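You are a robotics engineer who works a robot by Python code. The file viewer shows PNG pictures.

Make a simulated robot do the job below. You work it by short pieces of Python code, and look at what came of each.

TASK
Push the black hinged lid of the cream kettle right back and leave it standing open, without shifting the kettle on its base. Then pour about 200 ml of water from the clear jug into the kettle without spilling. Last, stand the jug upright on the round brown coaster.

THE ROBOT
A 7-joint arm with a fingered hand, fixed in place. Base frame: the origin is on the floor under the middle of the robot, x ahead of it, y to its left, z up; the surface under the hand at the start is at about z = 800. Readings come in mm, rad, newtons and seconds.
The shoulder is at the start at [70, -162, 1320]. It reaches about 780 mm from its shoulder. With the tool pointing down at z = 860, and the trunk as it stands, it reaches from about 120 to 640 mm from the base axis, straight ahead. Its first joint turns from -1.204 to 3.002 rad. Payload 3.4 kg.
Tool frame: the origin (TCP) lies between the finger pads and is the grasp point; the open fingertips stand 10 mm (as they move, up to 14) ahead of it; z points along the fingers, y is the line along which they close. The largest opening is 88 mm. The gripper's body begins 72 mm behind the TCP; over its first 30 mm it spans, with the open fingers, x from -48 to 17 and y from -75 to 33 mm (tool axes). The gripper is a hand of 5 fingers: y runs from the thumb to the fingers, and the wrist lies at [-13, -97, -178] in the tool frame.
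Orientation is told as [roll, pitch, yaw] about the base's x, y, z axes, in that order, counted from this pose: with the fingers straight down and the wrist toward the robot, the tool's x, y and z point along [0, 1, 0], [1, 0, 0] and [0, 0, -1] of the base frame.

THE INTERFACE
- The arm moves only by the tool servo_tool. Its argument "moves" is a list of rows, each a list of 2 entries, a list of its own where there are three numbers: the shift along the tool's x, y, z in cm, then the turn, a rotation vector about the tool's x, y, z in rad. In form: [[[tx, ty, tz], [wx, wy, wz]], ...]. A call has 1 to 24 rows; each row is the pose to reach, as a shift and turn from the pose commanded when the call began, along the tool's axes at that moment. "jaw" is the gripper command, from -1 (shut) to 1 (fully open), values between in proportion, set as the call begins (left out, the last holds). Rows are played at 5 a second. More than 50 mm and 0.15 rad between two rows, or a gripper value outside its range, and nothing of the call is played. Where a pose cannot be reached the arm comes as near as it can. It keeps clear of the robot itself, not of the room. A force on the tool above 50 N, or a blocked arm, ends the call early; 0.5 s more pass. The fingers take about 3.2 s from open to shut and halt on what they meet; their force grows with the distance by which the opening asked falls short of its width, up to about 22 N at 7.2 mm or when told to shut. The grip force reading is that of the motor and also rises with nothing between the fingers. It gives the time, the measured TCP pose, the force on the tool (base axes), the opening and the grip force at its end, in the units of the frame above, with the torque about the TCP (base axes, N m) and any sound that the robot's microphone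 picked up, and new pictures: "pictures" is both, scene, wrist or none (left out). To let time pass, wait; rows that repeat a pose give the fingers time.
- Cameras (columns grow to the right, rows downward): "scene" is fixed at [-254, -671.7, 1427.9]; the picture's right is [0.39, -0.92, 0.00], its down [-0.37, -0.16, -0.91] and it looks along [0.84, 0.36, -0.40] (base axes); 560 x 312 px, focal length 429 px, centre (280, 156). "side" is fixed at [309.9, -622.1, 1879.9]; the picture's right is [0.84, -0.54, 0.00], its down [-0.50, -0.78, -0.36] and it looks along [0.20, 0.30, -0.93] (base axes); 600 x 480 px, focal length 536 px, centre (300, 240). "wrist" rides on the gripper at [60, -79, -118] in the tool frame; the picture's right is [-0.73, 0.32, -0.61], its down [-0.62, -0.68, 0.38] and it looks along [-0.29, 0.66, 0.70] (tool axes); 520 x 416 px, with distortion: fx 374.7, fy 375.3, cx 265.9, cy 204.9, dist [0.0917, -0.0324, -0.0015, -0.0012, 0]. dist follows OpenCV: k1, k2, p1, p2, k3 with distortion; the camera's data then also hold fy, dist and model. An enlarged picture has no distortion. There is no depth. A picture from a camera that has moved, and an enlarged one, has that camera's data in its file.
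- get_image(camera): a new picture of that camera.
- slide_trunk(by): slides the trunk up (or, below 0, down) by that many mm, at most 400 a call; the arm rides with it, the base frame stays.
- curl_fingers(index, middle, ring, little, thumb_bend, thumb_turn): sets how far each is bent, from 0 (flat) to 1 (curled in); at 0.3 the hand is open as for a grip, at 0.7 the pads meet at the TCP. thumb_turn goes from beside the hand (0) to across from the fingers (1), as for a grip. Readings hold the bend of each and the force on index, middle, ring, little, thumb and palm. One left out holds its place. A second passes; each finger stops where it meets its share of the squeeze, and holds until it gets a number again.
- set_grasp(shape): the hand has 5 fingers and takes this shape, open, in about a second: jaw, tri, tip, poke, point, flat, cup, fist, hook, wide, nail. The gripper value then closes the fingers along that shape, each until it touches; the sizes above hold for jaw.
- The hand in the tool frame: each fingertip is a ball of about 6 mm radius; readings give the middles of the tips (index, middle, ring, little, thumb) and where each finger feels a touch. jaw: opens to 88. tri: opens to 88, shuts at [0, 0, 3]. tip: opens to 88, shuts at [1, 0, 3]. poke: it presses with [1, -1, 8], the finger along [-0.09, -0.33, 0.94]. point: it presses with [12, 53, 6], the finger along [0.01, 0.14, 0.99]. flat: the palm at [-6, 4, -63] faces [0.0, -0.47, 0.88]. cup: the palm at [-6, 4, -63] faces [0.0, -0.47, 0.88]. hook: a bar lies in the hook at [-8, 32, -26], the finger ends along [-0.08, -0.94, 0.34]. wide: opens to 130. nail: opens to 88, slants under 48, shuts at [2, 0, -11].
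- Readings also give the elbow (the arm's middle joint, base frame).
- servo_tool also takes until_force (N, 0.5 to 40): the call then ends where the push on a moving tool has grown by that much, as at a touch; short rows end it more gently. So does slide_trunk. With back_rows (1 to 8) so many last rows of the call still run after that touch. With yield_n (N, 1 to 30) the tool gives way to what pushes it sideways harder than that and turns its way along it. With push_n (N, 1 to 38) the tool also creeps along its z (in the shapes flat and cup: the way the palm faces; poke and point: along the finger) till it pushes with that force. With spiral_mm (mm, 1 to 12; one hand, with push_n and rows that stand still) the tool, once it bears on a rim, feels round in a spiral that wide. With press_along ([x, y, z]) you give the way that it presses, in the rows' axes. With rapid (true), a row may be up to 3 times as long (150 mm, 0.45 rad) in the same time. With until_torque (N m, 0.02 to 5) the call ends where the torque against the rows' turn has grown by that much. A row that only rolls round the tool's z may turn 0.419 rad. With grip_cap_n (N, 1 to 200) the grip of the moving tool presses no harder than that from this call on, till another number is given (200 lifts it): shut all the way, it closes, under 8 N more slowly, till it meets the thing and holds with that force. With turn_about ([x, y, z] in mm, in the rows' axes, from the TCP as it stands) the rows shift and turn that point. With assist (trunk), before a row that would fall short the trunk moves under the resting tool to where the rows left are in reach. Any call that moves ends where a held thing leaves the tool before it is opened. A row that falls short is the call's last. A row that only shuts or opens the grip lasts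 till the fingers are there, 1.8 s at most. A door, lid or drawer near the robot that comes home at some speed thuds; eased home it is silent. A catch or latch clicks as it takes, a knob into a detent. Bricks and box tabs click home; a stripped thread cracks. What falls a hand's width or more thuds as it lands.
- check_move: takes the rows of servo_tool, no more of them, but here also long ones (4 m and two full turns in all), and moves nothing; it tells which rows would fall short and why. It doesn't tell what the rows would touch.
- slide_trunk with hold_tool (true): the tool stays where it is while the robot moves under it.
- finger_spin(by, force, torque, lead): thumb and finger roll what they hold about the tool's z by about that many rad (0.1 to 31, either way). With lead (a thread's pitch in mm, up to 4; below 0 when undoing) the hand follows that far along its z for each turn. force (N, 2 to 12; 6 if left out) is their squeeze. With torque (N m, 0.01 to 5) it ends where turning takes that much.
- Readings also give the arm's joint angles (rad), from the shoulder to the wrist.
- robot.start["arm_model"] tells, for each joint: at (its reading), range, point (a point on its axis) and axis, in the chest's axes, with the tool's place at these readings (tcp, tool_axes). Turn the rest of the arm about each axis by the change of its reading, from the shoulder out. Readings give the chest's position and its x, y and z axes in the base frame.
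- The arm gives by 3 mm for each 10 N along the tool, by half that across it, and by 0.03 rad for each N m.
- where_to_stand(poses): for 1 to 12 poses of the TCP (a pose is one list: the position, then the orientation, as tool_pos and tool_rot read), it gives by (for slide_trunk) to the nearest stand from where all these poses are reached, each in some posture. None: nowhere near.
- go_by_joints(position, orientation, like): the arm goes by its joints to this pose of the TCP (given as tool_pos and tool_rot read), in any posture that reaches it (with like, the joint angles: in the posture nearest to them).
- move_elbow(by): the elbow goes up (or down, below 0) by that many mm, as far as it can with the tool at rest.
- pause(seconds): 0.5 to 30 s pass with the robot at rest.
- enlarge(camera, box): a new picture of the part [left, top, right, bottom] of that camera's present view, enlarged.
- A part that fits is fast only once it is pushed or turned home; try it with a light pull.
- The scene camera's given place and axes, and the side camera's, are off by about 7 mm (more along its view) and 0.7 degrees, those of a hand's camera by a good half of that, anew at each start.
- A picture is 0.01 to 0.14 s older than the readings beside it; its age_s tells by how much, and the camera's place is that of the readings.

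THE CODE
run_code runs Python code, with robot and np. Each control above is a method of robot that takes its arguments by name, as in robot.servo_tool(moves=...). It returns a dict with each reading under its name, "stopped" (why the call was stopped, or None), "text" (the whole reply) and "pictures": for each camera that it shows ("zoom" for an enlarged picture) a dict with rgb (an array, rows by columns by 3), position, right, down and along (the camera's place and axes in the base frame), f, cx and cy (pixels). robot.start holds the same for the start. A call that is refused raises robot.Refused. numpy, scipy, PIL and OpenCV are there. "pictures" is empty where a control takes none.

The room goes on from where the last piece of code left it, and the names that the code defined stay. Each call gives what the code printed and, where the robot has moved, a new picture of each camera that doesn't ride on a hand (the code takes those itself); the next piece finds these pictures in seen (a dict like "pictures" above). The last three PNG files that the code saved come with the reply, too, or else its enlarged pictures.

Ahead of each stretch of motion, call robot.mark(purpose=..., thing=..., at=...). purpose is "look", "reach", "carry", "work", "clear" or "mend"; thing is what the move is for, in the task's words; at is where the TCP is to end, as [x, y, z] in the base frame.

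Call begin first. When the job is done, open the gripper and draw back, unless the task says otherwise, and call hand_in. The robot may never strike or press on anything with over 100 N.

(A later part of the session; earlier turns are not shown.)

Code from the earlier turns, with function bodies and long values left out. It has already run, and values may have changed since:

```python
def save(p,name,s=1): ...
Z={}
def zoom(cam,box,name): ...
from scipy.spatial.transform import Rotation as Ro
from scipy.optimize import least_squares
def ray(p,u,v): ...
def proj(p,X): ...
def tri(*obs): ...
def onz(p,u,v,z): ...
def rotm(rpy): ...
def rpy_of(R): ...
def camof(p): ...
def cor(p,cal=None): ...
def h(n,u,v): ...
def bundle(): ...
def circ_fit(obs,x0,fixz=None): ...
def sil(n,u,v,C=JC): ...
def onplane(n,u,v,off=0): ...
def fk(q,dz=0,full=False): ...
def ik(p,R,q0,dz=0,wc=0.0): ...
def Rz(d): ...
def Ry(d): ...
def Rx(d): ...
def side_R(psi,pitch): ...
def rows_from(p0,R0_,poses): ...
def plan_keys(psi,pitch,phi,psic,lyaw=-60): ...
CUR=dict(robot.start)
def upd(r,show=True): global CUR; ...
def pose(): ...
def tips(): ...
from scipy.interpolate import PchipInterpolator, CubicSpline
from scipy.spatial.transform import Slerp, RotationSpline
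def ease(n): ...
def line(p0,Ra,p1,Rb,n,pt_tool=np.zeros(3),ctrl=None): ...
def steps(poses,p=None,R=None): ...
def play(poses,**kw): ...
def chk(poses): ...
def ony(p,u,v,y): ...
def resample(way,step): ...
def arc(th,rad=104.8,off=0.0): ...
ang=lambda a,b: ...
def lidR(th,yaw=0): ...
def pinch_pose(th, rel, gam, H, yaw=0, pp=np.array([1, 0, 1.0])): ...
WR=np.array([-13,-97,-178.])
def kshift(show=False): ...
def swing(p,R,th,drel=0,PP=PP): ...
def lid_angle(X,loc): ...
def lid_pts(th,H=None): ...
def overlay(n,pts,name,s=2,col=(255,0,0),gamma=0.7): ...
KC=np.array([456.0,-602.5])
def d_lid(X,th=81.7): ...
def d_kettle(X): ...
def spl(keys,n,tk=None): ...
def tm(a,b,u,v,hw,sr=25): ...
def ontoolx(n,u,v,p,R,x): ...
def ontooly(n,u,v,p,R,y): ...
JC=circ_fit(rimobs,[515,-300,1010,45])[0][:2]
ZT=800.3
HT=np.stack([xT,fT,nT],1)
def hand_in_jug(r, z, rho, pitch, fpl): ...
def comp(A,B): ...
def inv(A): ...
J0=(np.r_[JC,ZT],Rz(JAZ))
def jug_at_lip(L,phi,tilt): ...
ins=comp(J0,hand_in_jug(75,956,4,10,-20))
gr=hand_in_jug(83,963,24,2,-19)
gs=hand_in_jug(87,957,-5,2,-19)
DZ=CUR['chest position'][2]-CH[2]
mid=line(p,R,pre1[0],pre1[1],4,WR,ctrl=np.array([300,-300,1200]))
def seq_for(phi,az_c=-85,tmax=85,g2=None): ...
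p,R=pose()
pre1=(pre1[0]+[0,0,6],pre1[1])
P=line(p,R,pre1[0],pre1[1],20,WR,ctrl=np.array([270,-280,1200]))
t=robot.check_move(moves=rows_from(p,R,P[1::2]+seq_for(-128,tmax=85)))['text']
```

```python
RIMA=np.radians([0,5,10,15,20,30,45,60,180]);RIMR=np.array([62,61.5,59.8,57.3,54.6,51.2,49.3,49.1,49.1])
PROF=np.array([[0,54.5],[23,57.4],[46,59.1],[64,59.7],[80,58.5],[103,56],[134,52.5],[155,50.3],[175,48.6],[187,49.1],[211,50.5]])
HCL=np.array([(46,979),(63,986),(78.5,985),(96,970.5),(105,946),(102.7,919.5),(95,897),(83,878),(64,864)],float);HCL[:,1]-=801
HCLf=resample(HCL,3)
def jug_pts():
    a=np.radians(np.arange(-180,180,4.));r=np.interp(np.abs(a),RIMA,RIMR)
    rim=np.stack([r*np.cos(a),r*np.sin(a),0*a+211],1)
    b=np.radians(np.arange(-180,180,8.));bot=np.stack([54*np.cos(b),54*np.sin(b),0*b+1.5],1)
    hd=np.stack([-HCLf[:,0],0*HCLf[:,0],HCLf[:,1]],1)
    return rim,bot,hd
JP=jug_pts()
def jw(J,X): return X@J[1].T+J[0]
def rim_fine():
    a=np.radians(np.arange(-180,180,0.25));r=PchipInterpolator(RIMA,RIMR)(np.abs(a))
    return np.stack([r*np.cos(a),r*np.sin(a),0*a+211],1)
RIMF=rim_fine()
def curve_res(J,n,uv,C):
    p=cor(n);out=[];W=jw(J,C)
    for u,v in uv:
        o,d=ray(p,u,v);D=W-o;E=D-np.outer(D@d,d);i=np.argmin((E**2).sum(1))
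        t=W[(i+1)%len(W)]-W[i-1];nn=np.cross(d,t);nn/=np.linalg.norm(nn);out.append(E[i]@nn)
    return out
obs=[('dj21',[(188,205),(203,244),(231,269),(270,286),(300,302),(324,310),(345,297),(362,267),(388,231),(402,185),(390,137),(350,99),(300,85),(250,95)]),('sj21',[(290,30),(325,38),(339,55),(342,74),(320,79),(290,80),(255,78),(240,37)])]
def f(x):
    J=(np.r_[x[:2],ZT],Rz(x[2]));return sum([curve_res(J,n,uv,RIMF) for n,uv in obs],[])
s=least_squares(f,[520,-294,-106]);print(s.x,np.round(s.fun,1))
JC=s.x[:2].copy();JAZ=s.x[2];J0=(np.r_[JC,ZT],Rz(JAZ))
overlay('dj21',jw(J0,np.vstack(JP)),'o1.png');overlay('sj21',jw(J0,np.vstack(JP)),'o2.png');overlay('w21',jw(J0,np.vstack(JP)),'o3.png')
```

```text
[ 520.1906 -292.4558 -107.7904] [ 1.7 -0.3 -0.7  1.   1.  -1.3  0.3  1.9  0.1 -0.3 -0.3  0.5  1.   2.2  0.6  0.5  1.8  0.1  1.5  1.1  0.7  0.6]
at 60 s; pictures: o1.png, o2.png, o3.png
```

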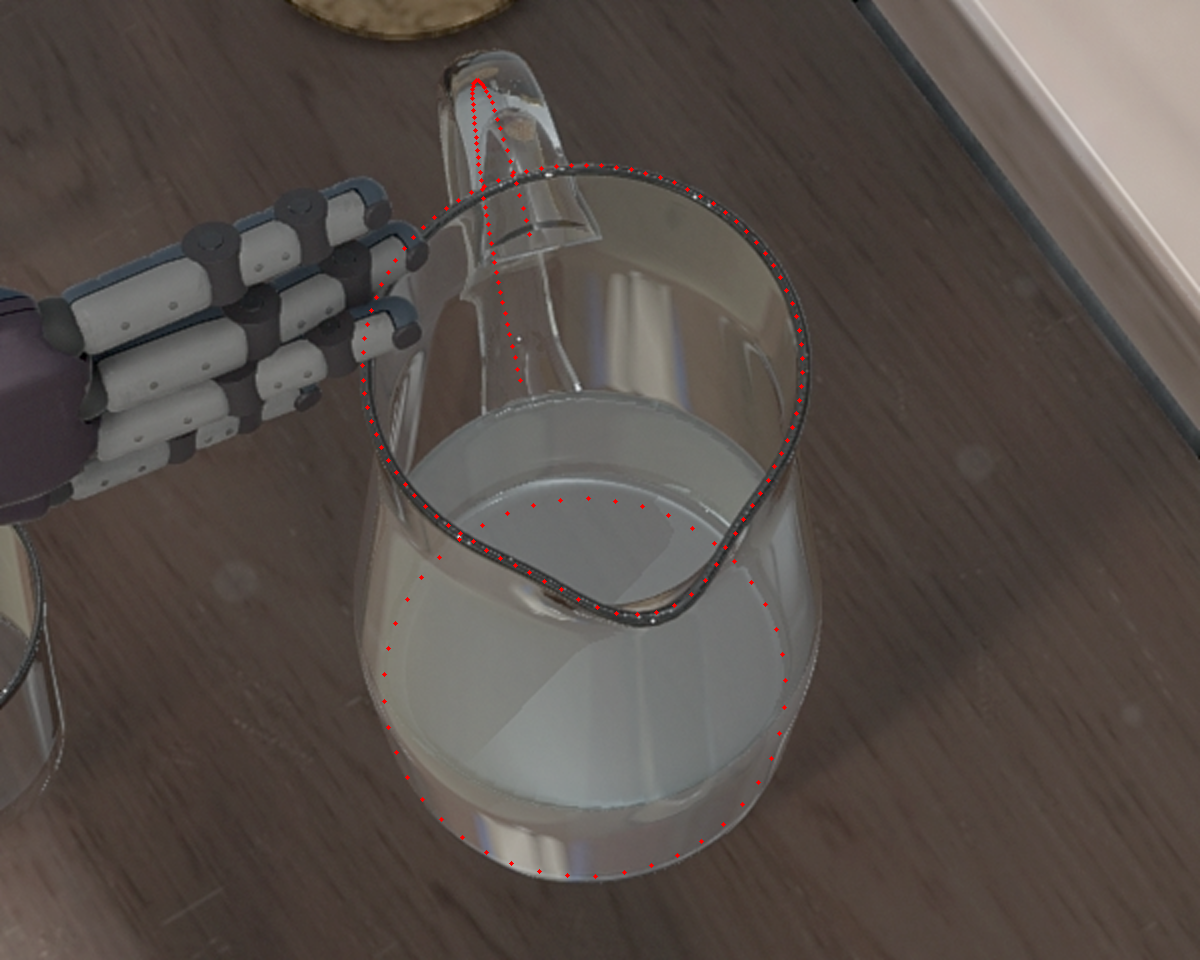

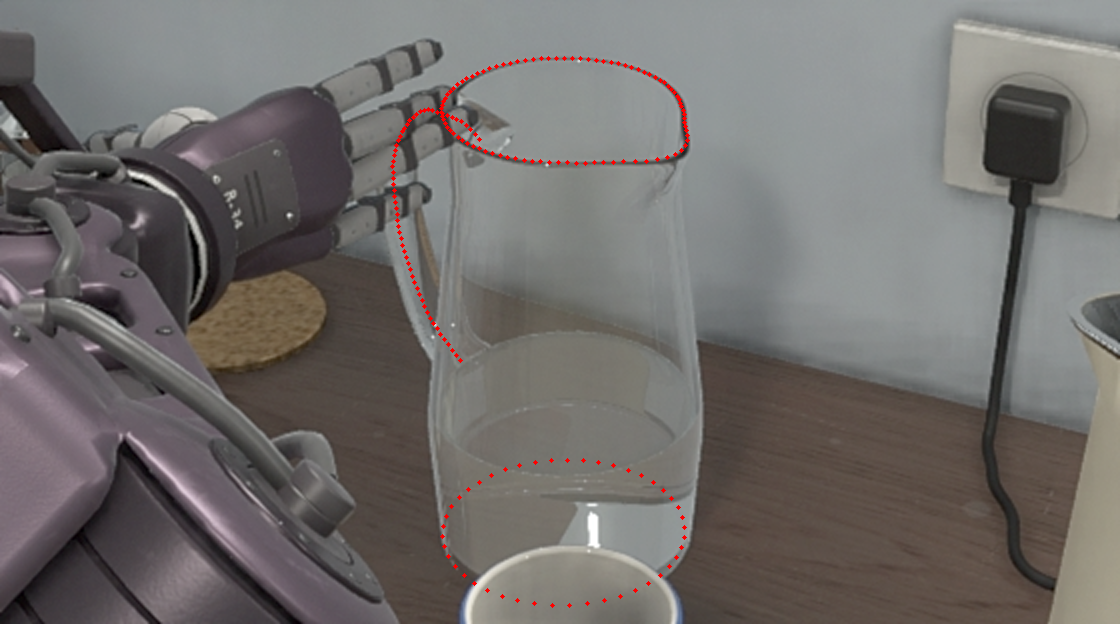

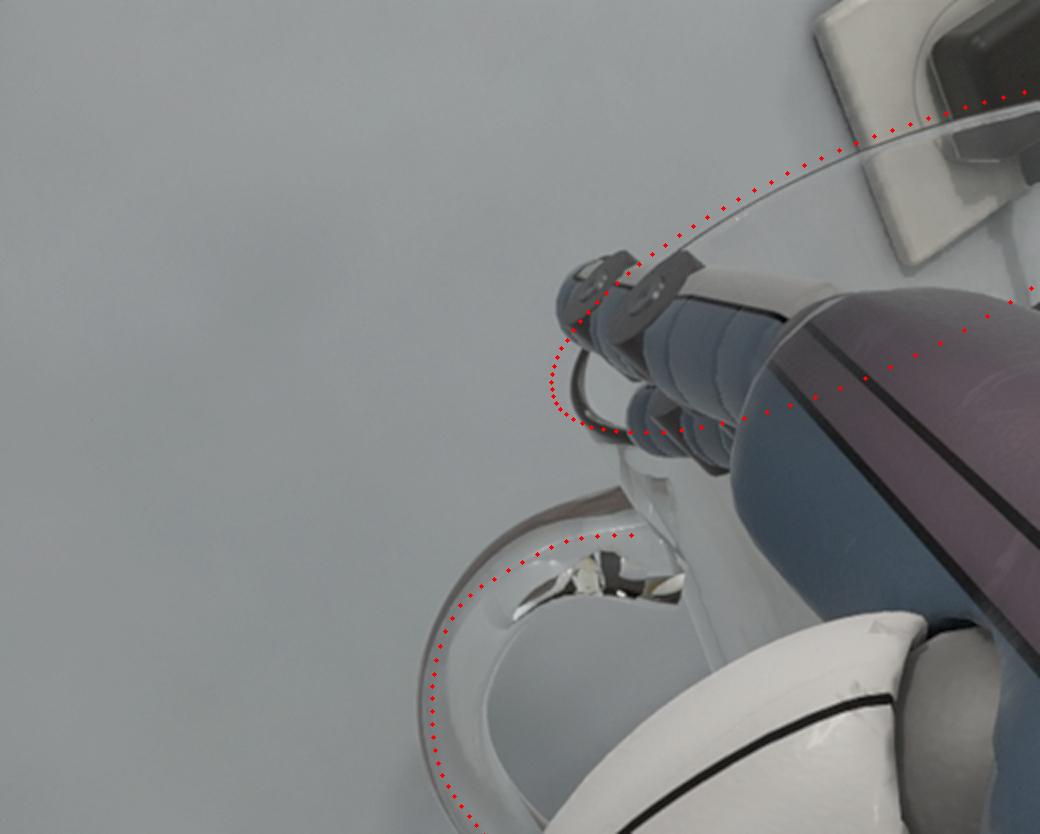

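```python
JAZ=-108.8;J0=(np.r_[JC,ZT],Rz(JAZ))
MCP=np.array([[10,27,-62],[-8,27,-60.5],[-26,23,-63],[-42,17,-69.]])
def hand_spheres(ft):
    S=[]
    for m,t in zip(MCP,ft[:4]):
        for s in np.linspace(0,1,9): S.append(np.r_[m+(np.array(t)-m)*s,8.5 if s==0 else 7-0.8*s])
    for x in (10,-6,-22,-38):
        for f in np.arange(-85,-14,10): S.append(np.r_[HT@[x,f,-67],10.5])
    S+=[[0,-35,-75,13],[0,-35,-60,13],[-1,-35,-44,10],np.r_[(np.array(ft[4])+[-1,-35,-44])/2,8],np.r_[ft[4],7]]
    S+=[np.r_[WR,48],np.r_[WR+np.array([0,.6,.8])*30,40],np.r_[WR+np.array([0,.6,.8])*60,38],[68,-88,-128,24]]
    return np.array(S,float)
FLAT=[[9,79,-17.5],[-9.5,84,-11.5],[-27,79,-17],[-43.7,62,-27.8],[0.2,-50.2,1]]
HSF=hand_spheres(FLAT)
def d_jug(X,J):
    v=(X-J[0])@J[1];r=np.hypot(v[:,0],v[:,1])
    db=np.hypot(np.maximum(r-np.interp(v[:,2],*PROF.T),0),np.maximum(v[:,2]-212,0))
    D=np.hypot(-v[:,0,None]-HCLf[None,:,0],v[:,2,None]-HCLf[None,:,1]).min(1)
    dh=np.hypot(D,np.maximum(np.abs(v[:,1])-6,0))-6.5
    return db,dh
CUPS=[(361,-371.5,43,896),(368,-208,40,893),(372.5,-62.5,44,899),(405,-100,22,890),(630,75,22,882),(362,-430,20,890)]
def d_cups(X):
    return np.min([np.hypot(np.maximum(np.hypot(X[:,0]-x,X[:,1]-y)-r,0),np.maximum(X[:,2]-z,0)) for x,y,r,z in CUPS],0)
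def clear(P,S,J):
    out=[]
    for a,B in P:
        X=S[:,:3]@B.T+a;db,dh=d_jug(X,J)
        out.append([(db-S[:,3]).min(),(dh-S[:,3]).min(),(d_cups(X)-S[:,3]).min()])
    return np.array(out)
for rho in (0,6):
  for fpl in (100,80,60,40,20,0,-20):
    best=max(((clear([comp(J0,hand_in_jug(r,z,rho,10,fpl))],HSF,J0)[0],r,z) for r in range(60,82,2) for z in range(946,966,2)),key=lambda t:t[0][:2].min())
    print(rho,fpl,best)
```

```text
0 100 (array([26.8321, 26.365 , 24.8365]), 60, 954)
0 80 (array([18.852 , 15.3426, 26.1962]), 60, 954)
0 60 (array([14.1175, 13.6271, 26.1965]), 60, 954)
0 40 (array([10.6616, 11.1373, 32.0184]), 60, 960)
0 20 (array([ 8.4044,  8.8674, 31.192 ]), 62, 962)
0 0 (array([ 6.9821,  7.1939, 25.7191]), 68, 960)
0 -20 (array([ 6.76  ,  6.9025, 22.2461]), 72, 960)
6 100 (array([25.8673, 26.0702, 26.4622]), 62, 956)
6 80 (array([16.6943, 15.3663, 24.0614]), 62, 952)
6 60 (array([12.3522, 12.4528, 27.9675]), 62, 956)
6 40 (array([11.8229,  9.9087, 32.3813]), 66, 960)
6 20 (array([ 8.8103,  8.7087, 33.8306]), 68, 962)
6 0 (array([ 7.699 ,  6.6288, 28.4117]), 74, 958)
6 -20 (array([ 6.699 ,  5.9017, 20.9388]), 78, 954)
at 60 s; pictures: none, as the robot has not moved
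```

```python
p,R=pose()
fW=Rz(JAZ)@[0,1.,0]
pre2=comp(J0,hand_in_jug(62,956,3,10,95))
k2=comp(J0,hand_in_jug(60,1005,10,9,112))
keys=[(p,R),(p+[-2,1,13],R),(p+[-26,16,12],R),k2,pre2]
P=spl(keys,14,np.array([0,.17,.42,.7,1]))
C=clear(P,HSF,J0);print(np.c_[np.array([a for a,b in P]),C].round(1),steps(P))
ins=comp(J0,hand_in_jug(75,957,3,10,-20))
t=robot.check_move(moves=rows_from(p,R,P[1::2]+seq_for(-128,tmax=85)))['text'];print(t)
if t.startswith('every') and C[4:].min()>8:
    robot.mark(purpose='mend',thing='handle of the clear jug',at=pre2[0].round().tolist())
    play(P);print(tips(),pose()[0]-pre2[0])
    zoom('side',[230,150,350,285],'d22')
    zoom('wrist',[150,40,450,280],'w22')
    zoom('scene',[180,150,310,265],'s22')
    for n in ['d22','w22','s22']: overlay(n,np.vstack([jw(J0,np.vstack(JP)),tips()]),n+'.png')
```

```text
[[ 449.4 -180.2 1015.9   -6.2   33.5   96.7]
 [ 449.9 -180.3 1019.5   -6.2   34.9  100.3]
 [ 449.5 -180.  1024.5   -6.2   38.   105.1]
 [ 444.7 -178.4 1028.8   -2.    44.3  108.9]
 [ 433.6 -174.2 1030.3    8.    53.9  110. ]
 [ 423.9 -166.6 1027.8   19.3   60.9  105.9]
 [ 426.5 -155.9 1021.5   24.8   55.1   96.5]
 [ 439.5 -144.9 1011.9   27.9   40.3   84.5]
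 [ 453.4 -137.4 1000.2   32.1   26.9   72. ]
 [ 462.  -135.2  988.    32.9   21.4   57.9]
 [ 466.6 -136.1  976.6   30.5   19.7   45.5]
 [ 469.1 -137.8  967.4   27.8   19.8   35.9]
 [ 470.4 -139.2  961.4   25.8   21.3   29.9]
 [ 470.9 -139.7  959.2   25.1   22.    27.8]] (np.float64(19.62008404598641), 0.07112880947991017)
every row is in reach
fingertips at the last pose, as now bent (base frame): [[561.0, 32.0, 967.0], [564.0, 36.0, 945.0], [560.0, 20.0, 939.0], [532.0, 27.0, 919.0], [449.0, 99.0, 975.0]]
at 60 s; pictures: scene, side
```

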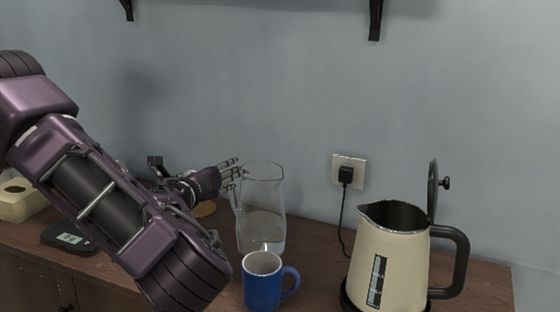

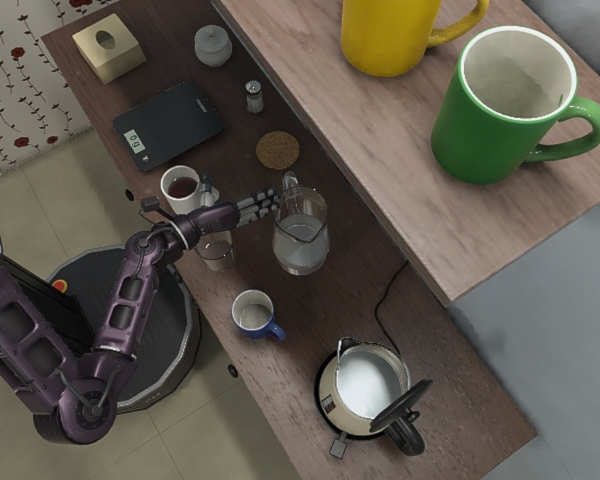

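```python
keys=[(p,R),(p+[-2,1,20],R),(p+[-18,18,19],R),comp(J0,hand_in_jug(60,1005,10,9,105)),pre2]
P=spl(keys,14,np.array([0,.2,.42,.7,1]))
C=clear(P,HSF,J0);print(C.round(1).T,steps(P))
t=robot.check_move(moves=rows_from(p,R,P[1::2]+seq_for(-128,tmax=85)))['text'];print(t)
if t.startswith('every') and C[4:].min()>8:
    robot.mark(purpose='mend',thing='handle of the clear jug',at=pre2[0].round().tolist())
    play(P);print(tips(),pose()[0]-pre2[0],Ro.from_matrix(pose()[1]@pre2[1].T).as_rotvec())
    zoom('side',[230,150,350,285],'d22')
    zoom('wrist',[150,40,450,280],'w22')
    zoom('scene',[180,150,310,265],'s22')
    for n in ['d22','w22','s22']: overlay(n,np.vstack([jw(J0,np.vstack(JP)),tips()]),n+'.png')
```

```text
[[ -6.2  -6.2  -4.2   2.5   9.7  17.5  22.1  24.6  28.8  29.3  28.   26.6  25.5  25.1]
 [ 33.8  35.9  40.   46.1  53.8  58.   50.9  33.9  20.   17.3  16.8  18.8  21.   22. ]
 [ 97.1 102.  108.6 114.7 117.4 114.  102.7  87.4  71.2  56.7  44.8  35.6  29.8  27.8]] (np.float64(20.249357531420877), 0.07137200302112126)
every row is in reach
fingertips at the last pose, as now bent (base frame): [[561.0, 32.0, 967.0], [564.0, 36.0, 945.0], [560.0, 20.0, 939.0], [532.0, 27.0, 919.0], [449.0, 99.0, 975.0]]
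clock: 62.9
tool_pos: [469.1, -135.9, 957.7]
tool_rot: [1.448, 0.159, -0.815]
force: [0.9, 0.4, 0.3]
wrist_torque: [0.0, -0.03, 0.0]
opening: 116.4
grip_force: 0.0
shape: fingers
bend: [0.0, 0.08, 0.1, 0.03, 0.32, 1.0]
finger forces: [0.1, 0.0, 0.0, 0.0, 0.0, 0.0]
fingertips: [[9.0, 80.0, -18.8], [-21.2, 77.5, -6.2], [-33.1, 72.4, -10.0], [-43.7, 62.0, -27.8], [0.2, -50.2, 1.0]]
joint angles: [-0.232, 0.44, -0.295, 1.967, -0.579, -0.365, 2.566]
elbow: [30.7, -285.5, 1003.5]
joints allow a turn about the tool's z of: [3.316, -5.411]
trunk travel left (down, up): [-771.0, 169.0]
chest position: [-0.4, -2.7, 1284.4]
chest axes: [[1.0, 0.0, 0.0003], [0.0, 1.0, 0.0016], [-0.0003, -0.0016, 1.0]]
stops so far: 1, the hardest at 55 N
[[ 511.7214 -206.7193  956.1268]
 [ 513.0143 -195.2519  925.4042]
 [ 504.5232 -193.8666  915.0099]
 [ 482.7737 -198.4398  908.4218]
 [ 435.852   -99.1402  965.7233]] [-1.7752  3.8307 -1.4933] [0.0253 0.0161 0.0043]
d22 (480, 600, 3) {'position': array([ 309.9, -622.1, 1879.9]), 'right': array([ 0.8407, -0.5414,  0.    ]), 'down': array([-0.5046, -0.7836, -0.3623]), 'along': array([ 0.1962,  0.3046, -0.9321]), 'f': 1905.1, 'cx': 335.6, 'cy': 320.0, 'age_s': 0.026}
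w22 (417, 520, 3) {'position': array([ 343.3, -161.7, 1042.1]), 'right': array([-0.3535, -0.6318, -0.6898]), 'down': array([-0.3144,  0.7747, -0.5486]), 'along': array([ 0.8811,  0.023 , -0.4725]), 'f': 659.9, 'cx': 201.8, 'cy': 285.1, 'age_s': 0.025}
s22 (312, 560, 3) {'position': array([-254. , -671.7, 1427.9]), 'right': array([ 0.3907, -0.9205,  0.    ]), 'down': array([-0.3717, -0.1578, -0.9148]), 'along': array([ 0.8421,  0.3574, -0.4038]), 'f': 1162.8, 'cx': 375.0, 'cy': 16.3, 'age_s': 0.043}
at 63 s; pictures: scene, side, d22.png, w22.png, s22.png
```

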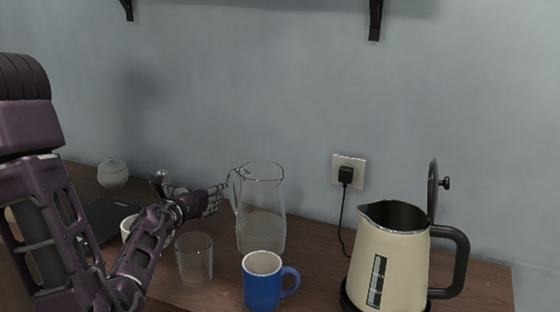

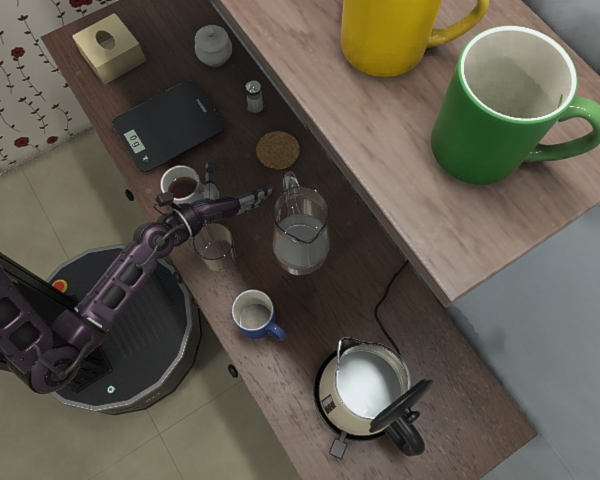

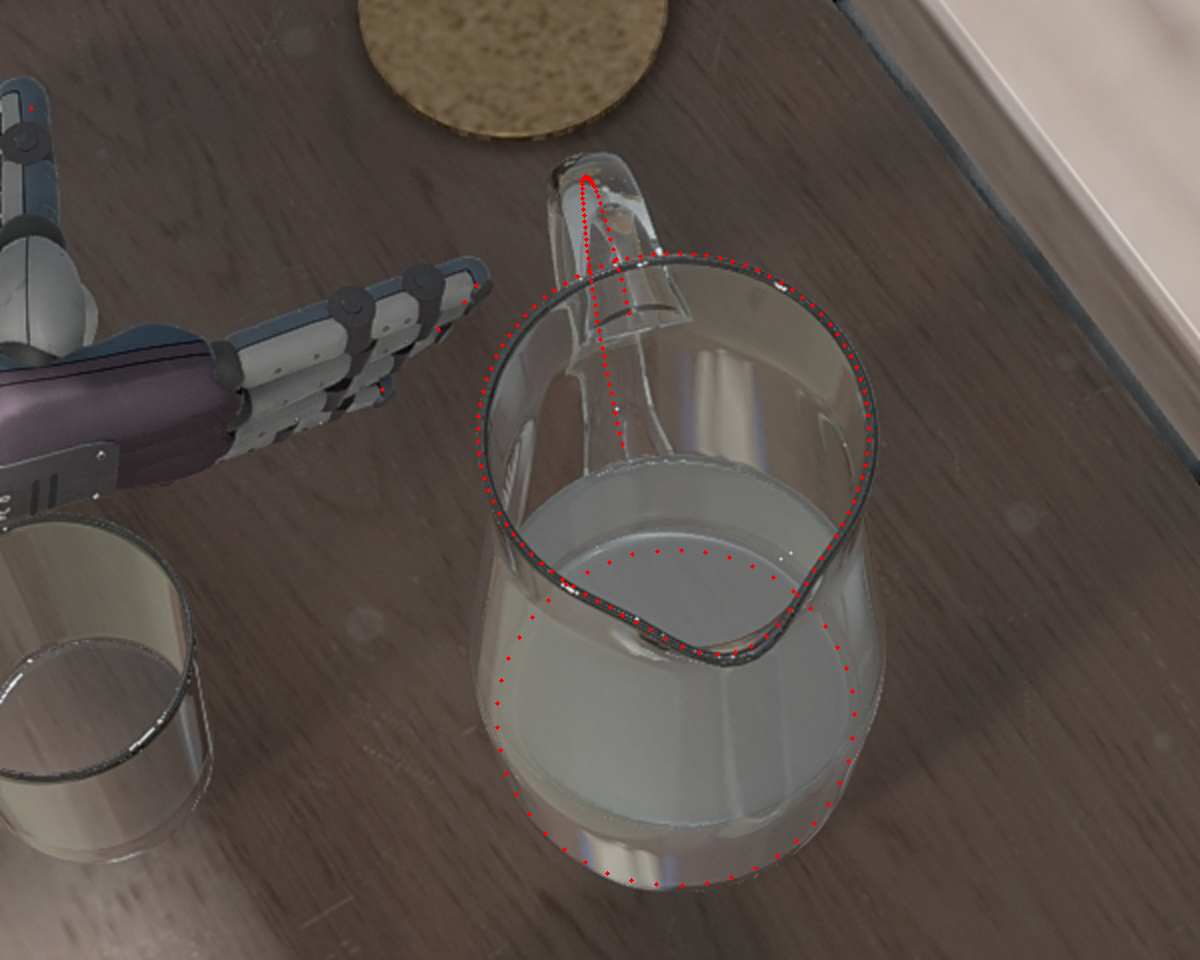

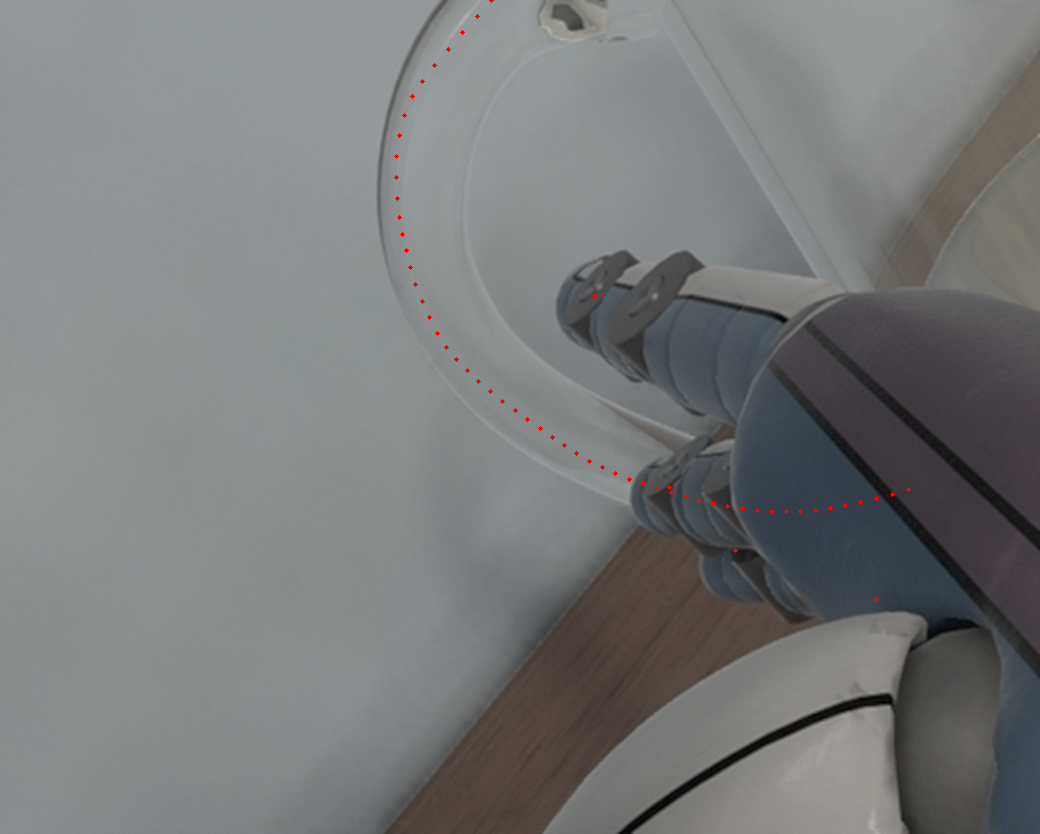

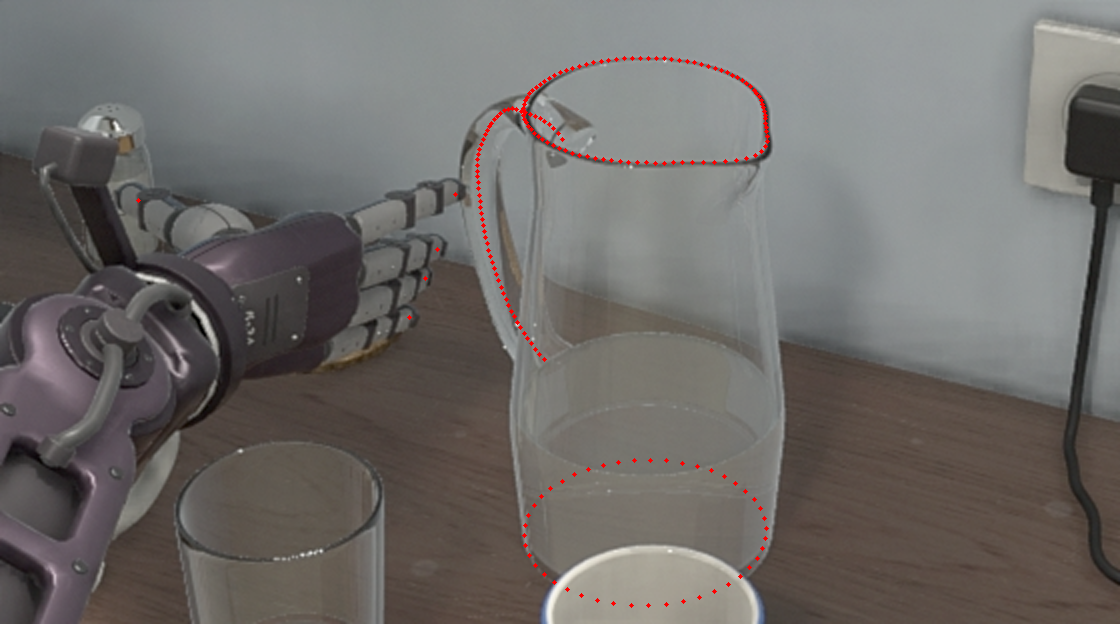

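```python
robot.mark(purpose='reach',thing='handle of the clear jug',at=ins[0].round().tolist())
upd(robot.curl_fingers(middle=0.0,ring=0.0))
obs=[('d22',[(u/2,v/2) for u,v in [(485,430),(512,535),(570,588),(637,621),(690,651),(730,661),(775,640),(805,590),(850,520),(874,430),(850,345),(780,287),(680,259),(580,282),(515,345)]]),('s22',[(u/2,v/2) for u,v in [(655,59),(730,75),(762,110),(768,148),(720,160),(650,163),(580,154),(560,77)]])]
s=least_squares(f,[520,-294,-108]) if callable(f) else None
print(s.x,np.round(s.fun,1))
JC=s.x[:2].copy();J0=(np.r_[JC,ZT],Rz(JAZ))
def on_jugplane(n,u,v,J,off=0):
    o,d=ray(cor(n),u/2,v/2);o=J[1].T@(o-J[0]);d=J[1].T@d
    X=o+d*(off-o[1])/d[1];return round(-X[0],1),round(X[2]+ZT,1)
for off in (-8,0,8):
    print(off,'inner',[tuple(map(float,on_jugplane('w22',u,v,J0,off))) for u,v in [(655,35),(600,42),(530,62),(485,120),(468,200),(485,290),(530,355),(600,398),(690,435)]])
    print(off,'outer',[tuple(map(float,on_jugplane('w22',u,v,J0,off))) for u,v in [(438,0),(395,80),(378,190),(395,300),(450,400),(540,470),(630,503)]])
print(on_jugplane('w22',665,35,J0),on_jugplane('w22',820,280,J0))
print(np.array(CUR['fingertips'])@HT)
```

```text
clock: 64.2
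tool_pos: [469.5, -135.7, 957.6]
tool_rot: [1.448, 0.159, -0.815]
force: [0.1, -0.1, 0.5]
mean force: [-0.26, -0.21, 0.07]
wrist_torque: [0.02, -0.01, 0.03]
opening: 116.4
grip_force: 0.0
shape: fingers
bend: [0.0, 0.0, 0.0, 0.03, 0.32, 1.0]
finger forces: [0.0, 0.0, 0.0, 0.0, 0.0, 0.0]
fingertips: [[9.0, 80.0, -18.8], [-9.9, 90.2, -17.2], [-27.1, 81.7, -19.7], [-43.7, 62.0, -27.8], [0.2, -50.2, 1.0]]
joint angles: [-0.23, 0.44, -0.295, 1.967, -0.579, -0.367, 2.566]
elbow: [30.7, -285.5, 1003.5]
trunk travel left (down, up): [-771.0, 169.0]
chest position: [-0.3, -2.7, 1284.4]
chest axes: [[1.0, 0.0, 0.0002], [0.0, 1.0, 0.0016], [-0.0002, -0.0016, 1.0]]
stops so far: 1, the hardest at 55 N
[ 520.2998 -293.9923 -108.1703] [ 0.8 -0.4 -0.3  0.6  0.3 -0.7 -0.3  0.8  0.2 -0.3 -0.9  0.7  0.4  0.2  1.2  0.1  0.8  2.1  0.5  1.1  0.2  0.3  0.7]
-8 inner [(50.3, 966.7), (56.6, 971.8), (65.7, 977.1), (75.8, 975.8), (85.7, 968.8), (93.6, 956.1), (96.0, 942.3), (93.0, 927.3), (86.6, 909.8)]
-8 outer [(69.4, 992.8), (81.2, 989.5), (94.1, 979.9), (104.6, 965.5), (110.5, 946.2), (109.0, 924.5), (102.5, 907.1)]
0 inner [(49.6, 963.7), (56.2, 969.0), (65.6, 974.6), (76.2, 973.2), (86.4, 965.9), (94.7, 952.7), (97.2, 938.3), (94.0, 922.8), (87.4, 904.5)]
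0 outer [(69.5, 990.9), (81.8, 987.4), (95.2, 977.5), (106.1, 962.5), (112.3, 942.3), (110.8, 919.8), (103.9, 901.7)]
8 inner [(48.9, 960.7), (55.8, 966.3), (65.6, 972.0), (76.5, 970.6), (87.2, 963.0), (95.7, 949.3), (98.4, 934.3), (95.1, 918.2), (88.2, 899.2)]
8 outer [(69.6, 989.0), (82.4, 985.4), (96.3, 975.0), (107.6, 959.4), (114.1, 938.5), (112.5, 915.1), (105.4, 896.3)]
(np.float64(48.5), np.float64(962.6)) (np.float64(53.7), np.float64(911.4))
[[  9.      61.8228 -54.1204]
 [ -9.9     71.5798 -57.4914]
 [-27.1     62.9018 -55.7124]
 [-43.7     41.7078 -53.6254]
 [  0.2    -43.8576  24.4268]]
at 64 s; pictures: scene, side
```

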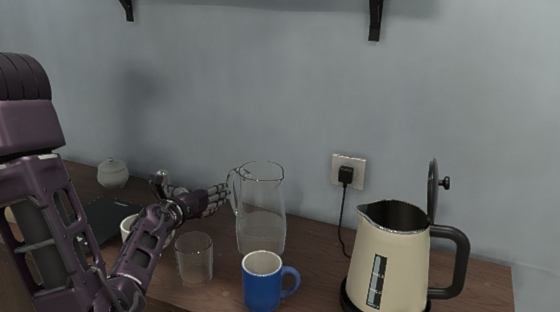

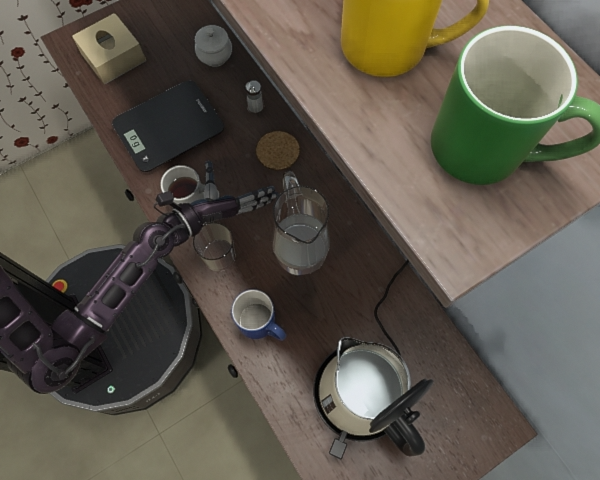

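```python
HCL=np.array([(46,975),(62,984),(78,983),(91,974),(100.5,959),(104.5,939),(102.3,917),(95,896),(83,878),(64,862)],float);HCL[:,1]-=ZT
HCLf=resample(HCL,2);JP=jug_pts()
def d_jug(X,J):
    v=(X-J[0])@J[1];r=np.hypot(v[:,0],v[:,1])
    db=np.hypot(np.maximum(r-np.interp(v[:,2],*PROF.T),0),np.maximum(v[:,2]-212,0))
    D=np.hypot(-v[:,0,None]-HCLf[None,:,0],v[:,2,None]-HCLf[None,:,1]).min(1)
    return db,np.hypot(D,np.maximum(np.abs(v[:,1])-5,0))-7.4
HSF=hand_spheres(CUR['fingertips'])
W=[]
for fpl in (80,60,40,20,0,-20):
    best=max(((clear([comp(J0,hand_in_jug(r,z,1,9,fpl))],HSF,J0)[0],r,z) for r in range(60,80,1) for z in (954,956,958)),key=lambda t:t[0][:2].min())
    print(fpl,best);W.append((fpl,best[1],best[2]))
W=np.array(W,float);rr=np.polyval(np.polyfit(W[:,0],W[:,1],2),W[:,0])
p,R=pose()
keys=[(p,R)]+[comp(J0,hand_in_jug(r,956.5,1,9,fp)) for fp,r in list(zip(W[:,0],rr))[1:]]
ps=np.array([k[0] for k in keys]);dd=np.r_[0,np.cumsum(np.linalg.norm(np.diff(ps,axis=0),axis=1))]
ss=np.linspace(0,dd[-1],25)[1:]
P=list(zip(CubicSpline(dd,ps)(ss),Slerp(dd,Ro.from_matrix([k[1] for k in keys]))(ss).as_matrix()))
C=clear(P,HSF,J0);print(C.round(1).T)
if C.min()>4.5 and chk(P):
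    play(P,until_force=2.5);print(pose()[0]-P[-1][0],Ro.from_matrix(pose()[1]@P[-1][1].T).as_rotvec())
    zoom('side',[230,130,360,285],'d23')
    zoom('wrist',[150,40,510,330],'w23')
    zoom('scene',[180,150,310,265],'s23')
    for n in ['d23','w23','s23']: overlay(n,np.vstack([jw(J0,np.vstack(JP)),tips()]),n+'.png')
```

```text
80 (array([13.7975, 13.8015, 24.1957]), 62, 954)
60 (array([12.3498, 11.3747, 24.3637]), 63, 954)
40 (array([ 9.2776,  8.4106, 27.7742]), 62, 958)
20 (array([ 7.1652,  7.5559, 24.6386]), 63, 958)
0 (array([ 6.6188,  6.8392, 21.5099]), 69, 958)
-20 (array([ 6.3164,  6.7871, 16.3812]), 73, 956)
[[20.6 18.2 16.2 14.7 13.6 12.6 11.8 11.  10.5 10.   9.7  9.2  8.9  8.6  8.4  8.3  8.2  7.3  6.1  5.4  5.1  5.2  5.8  6.5]
 [19.6 16.5 13.8 11.8 10.6 10.3 10.8 11.2 11.9 10.8  8.6  7.3  6.5  5.7  5.3  6.1  6.2  6.6  7.1  7.   7.2  7.4  7.1  6.3]
 [26.7 27.2 27.3 27.5 27.2 27.2 26.7 26.7 26.5 26.7 26.5 26.1 25.3 24.5 23.7 23.  22.2 21.4 20.7 19.9 19.1 18.4 17.6 16.9]]
every row is in reach
fingertips at the last pose, as now bent (base frame): [[624.0, -238.0, 942.0], [629.0, -243.0, 923.0], [619.0, -239.0, 906.0], [597.0, -229.0, 893.0], [549.0, -130.0, 949.0]]
clock: 70.1
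tool_pos: [583.2, -166.5, 942.2]
tool_rot: [1.479, 0.134, -0.822]
force: [-0.4, 0.4, -0.8]
wrist_torque: [0.02, 0.0, -0.01]
opening: 116.2
grip_force: 0.1
shape: fingers
bend: [0.0, 0.0, 0.0, 0.03, 0.32, 1.0]
finger forces: [0.0, 0.1, 0.0, 0.0, 0.0, 0.0]
fingertips: [[9.0, 80.0, -18.8], [-9.1, 91.0, -17.5], [-27.1, 81.7, -19.7], [-43.7, 62.0, -27.8], [0.2, -50.2, 1.0]]
joint angles: [0.12, 0.375, -0.29, 1.501, -0.51, -0.166, 2.539]
elbow: [133.8, -266.5, 1000.0]
joints allow a turn about the tool's z of: [2.618, -1.396]
trunk travel left (down, up): [-771.0, 169.0]
chest position: [0.9, -2.0, 1284.9]
chest axes: [[1.0, 0.0, -0.0003], [0.0, 1.0, 0.0016], [0.0003, -0.0016, 1.0]]
stops so far: 1, the hardest at 55 N
[ 0.643   0.4859 -0.1358] [ 0.001   0.0041 -0.0008]
d23 (480, 600, 3) {'position': array([ 309.9, -622.1, 1879.9]), 'right': array([ 0.8407, -0.5414,  0.    ]), 'down': array([-0.5046, -0.7836, -0.3623]), 'along': array([ 0.1962,  0.3046, -0.9321]), 'f': 1659.3, 'cx': 315.5, 'cy': 340.6, 'age_s': 0.018}
w23 (417, 520, 3) {'position': array([ 454.5, -191.5, 1021.7]), 'right': array([-0.337 , -0.6249, -0.7043]), 'down': array([-0.2799,  0.7807, -0.5588]), 'along': array([ 0.8989,  0.0087, -0.4379]), 'f': 548.5, 'cx': 170.3, 'cy': 236.2, 'age_s': 0.017}
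s23 (312, 560, 3) {'position': array([-254. , -671.7, 1427.9]), 'right': array([ 0.3907, -0.9205,  0.    ]), 'down': array([-0.3717, -0.1578, -0.9148]), 'along': array([ 0.8421,  0.3574, -0.4038]), 'f': 1162.8, 'cx': 375.0, 'cy': 16.3, 'age_s': 0.035}
at 70 s; pictures: scene, side, d23.png, w23.png, s23.png
```

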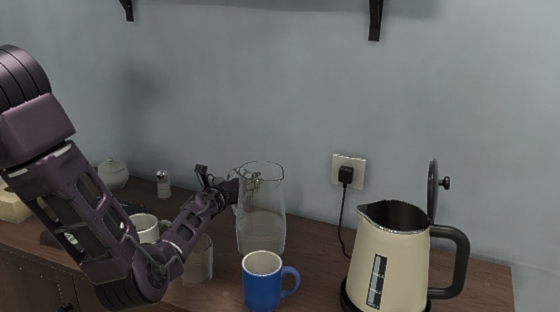

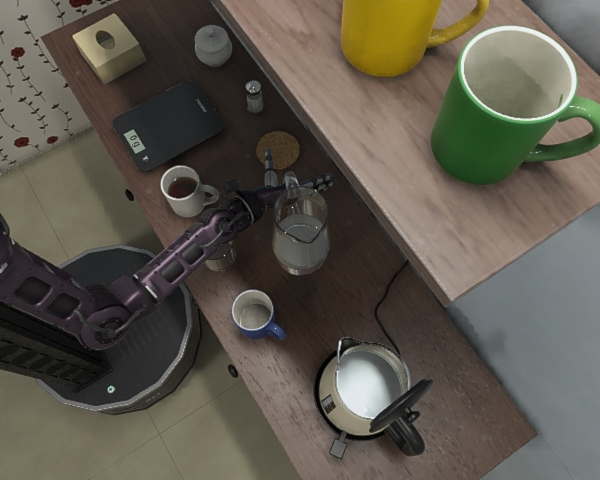

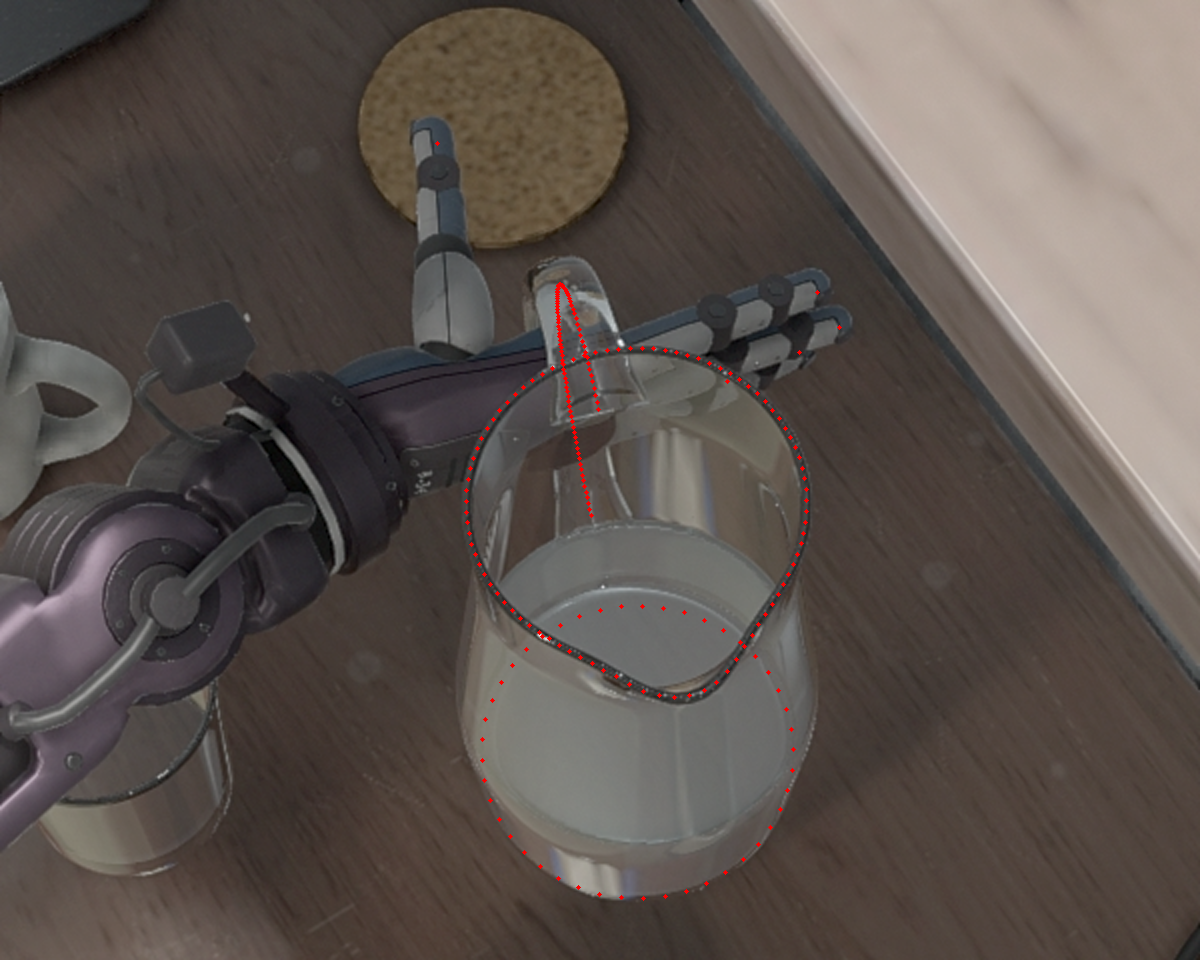

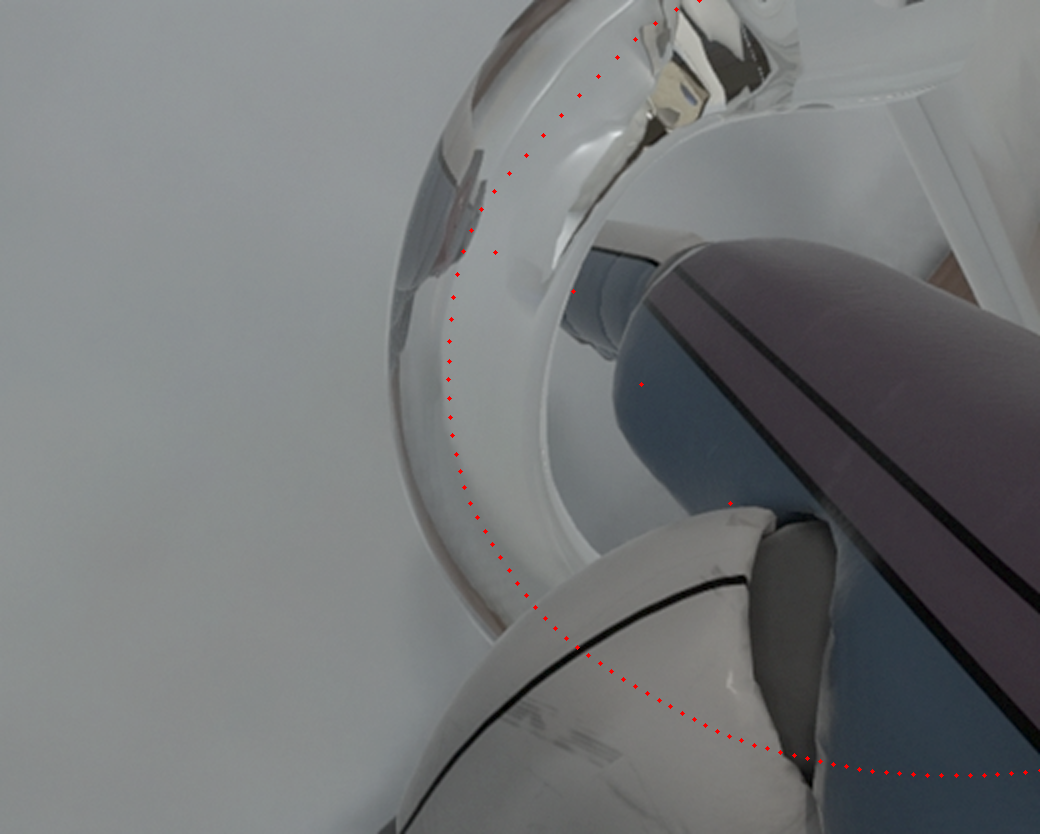

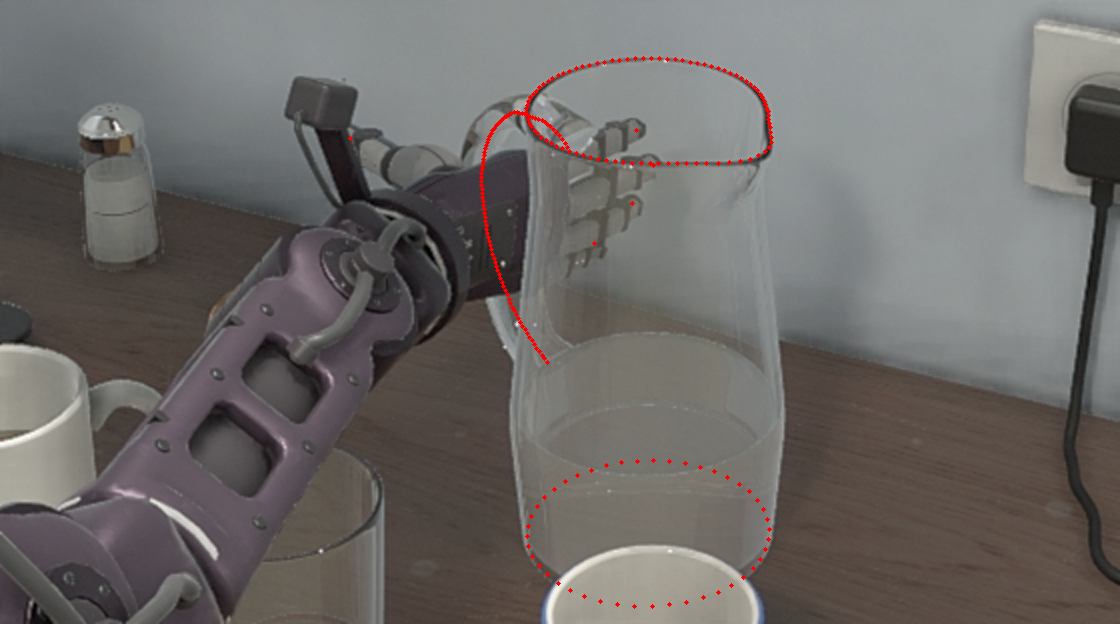

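```python
for r_,z_,rho in [(79,961,16),(80,961,19),(80,962,21),(81,961,22),(79,963,20)]:
    print(r_,z_,rho,clear([comp(J0,hand_in_jug(r_,z_,rho,1,-19))],HSF,J0)[0].round(1))
gr=hand_in_jug(80,961.5,19,1,-19)
p,R=pose()
P=line(p,R,*comp(J0,gr),8,HT@[10,-19,-67.3])
C=clear(P,HSF,J0);print(C.round(1).T)
if C[:,2].min()>10 and C.min()>-2 and chk(P):
    play(P,until_force=2.5);print(pose()[0]-P[-1][0],Ro.from_matrix(pose()[1]@P[-1][1].T).as_rotvec())
    zoom('side',[230,130,360,285],'d24')
    zoom('wrist',[150,40,510,330],'w24')
    for n in ['d24','w24']: overlay(n,np.vstack([jw(J0,np.vstack(JP)),tips()]),n+'.png')
```

```text
79 961 16 [-0.4 -0.5 12.7]
80 961 19 [-1.9 -1.2 15.3]
80 962 21 [-3.4 -1.9 18.1]
81 961 22 [-3.3 -2.  17.9]
79 963 20 [-3.5 -1.8 18.2]
[[ 6.8  5.6  4.1  2.4  0.7 -0.6 -1.5 -1.9]
 [ 5.5  4.7  3.5  2.1  0.8 -0.4 -1.2 -1.5]
 [17.4 17.1 16.8 16.4 16.2 16.  15.9 15.8]]
every row is in reach
fingertips at the last pose, as now bent (base frame): [[625.0, -233.0, 955.0], [632.0, -246.0, 939.0], [622.0, -246.0, 921.0], [600.0, -242.0, 905.0], [548.0, -131.0, 923.0]]
clock: 72.1
tool_pos: [582.9, -168.5, 930.1]
tool_rot: [1.267, -0.138, -0.796]
force: [-0.8, 0.7, 0.0]
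wrist_torque: [-0.05, -0.01, 0.02]
opening: 116.2
grip_force: 0.1
shape: fingers
bend: [0.0, 0.0, 0.0, 0.03, 0.32, 1.0]
finger forces: [0.1, 0.0, 0.0, 0.0, 0.0, 0.0]
fingertips: [[9.0, 80.0, -18.8], [-9.1, 91.0, -17.5], [-27.1, 81.7, -19.7], [-43.7, 62.0, -27.8], [0.2, -50.2, 1.0]]
joint angles: [0.127, 0.384, -0.311, 1.496, -0.663, -0.195, 2.36]
elbow: [131.6, -266.9, 1002.8]
joints allow a turn about the tool's z of: [3.142, -1.571]
trunk travel left (down, up): [-771.0, 169.0]
chest position: [0.9, -2.0, 1284.9]
chest axes: [[1.0, 0.0, -0.0003], [0.0, 1.0, 0.0016], [0.0003, -0.0016, 1.0]]
stops so far: 1, the hardest at 55 N
[-0.1108 -1.46    0.2966] [-0.0007  0.0003 -0.0037]
d24 (480, 600, 3) {'position': array([ 309.9, -622.1, 1879.9]), 'right': array([ 0.8407, -0.5414,  0.    ]), 'down': array([-0.5046, -0.7836, -0.3623]), 'along': array([ 0.1962,  0.3046, -0.9321]), 'f': 1659.3, 'cx': 315.5, 'cy': 340.6, 'age_s': 0.041}
w24 (417, 520, 3) {'position': array([ 451.8, -168.2, 1010.3]), 'right': array([-0.2967, -0.8364, -0.4608]), 'down': array([-0.2752,  0.537 , -0.7974]), 'along': array([ 0.9144, -0.1098, -0.3895]), 'f': 548.5, 'cx': 170.3, 'cy': 236.2, 'age_s': 0.039}
at 72 s; pictures: scene, side, d24.png, w24.png
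```

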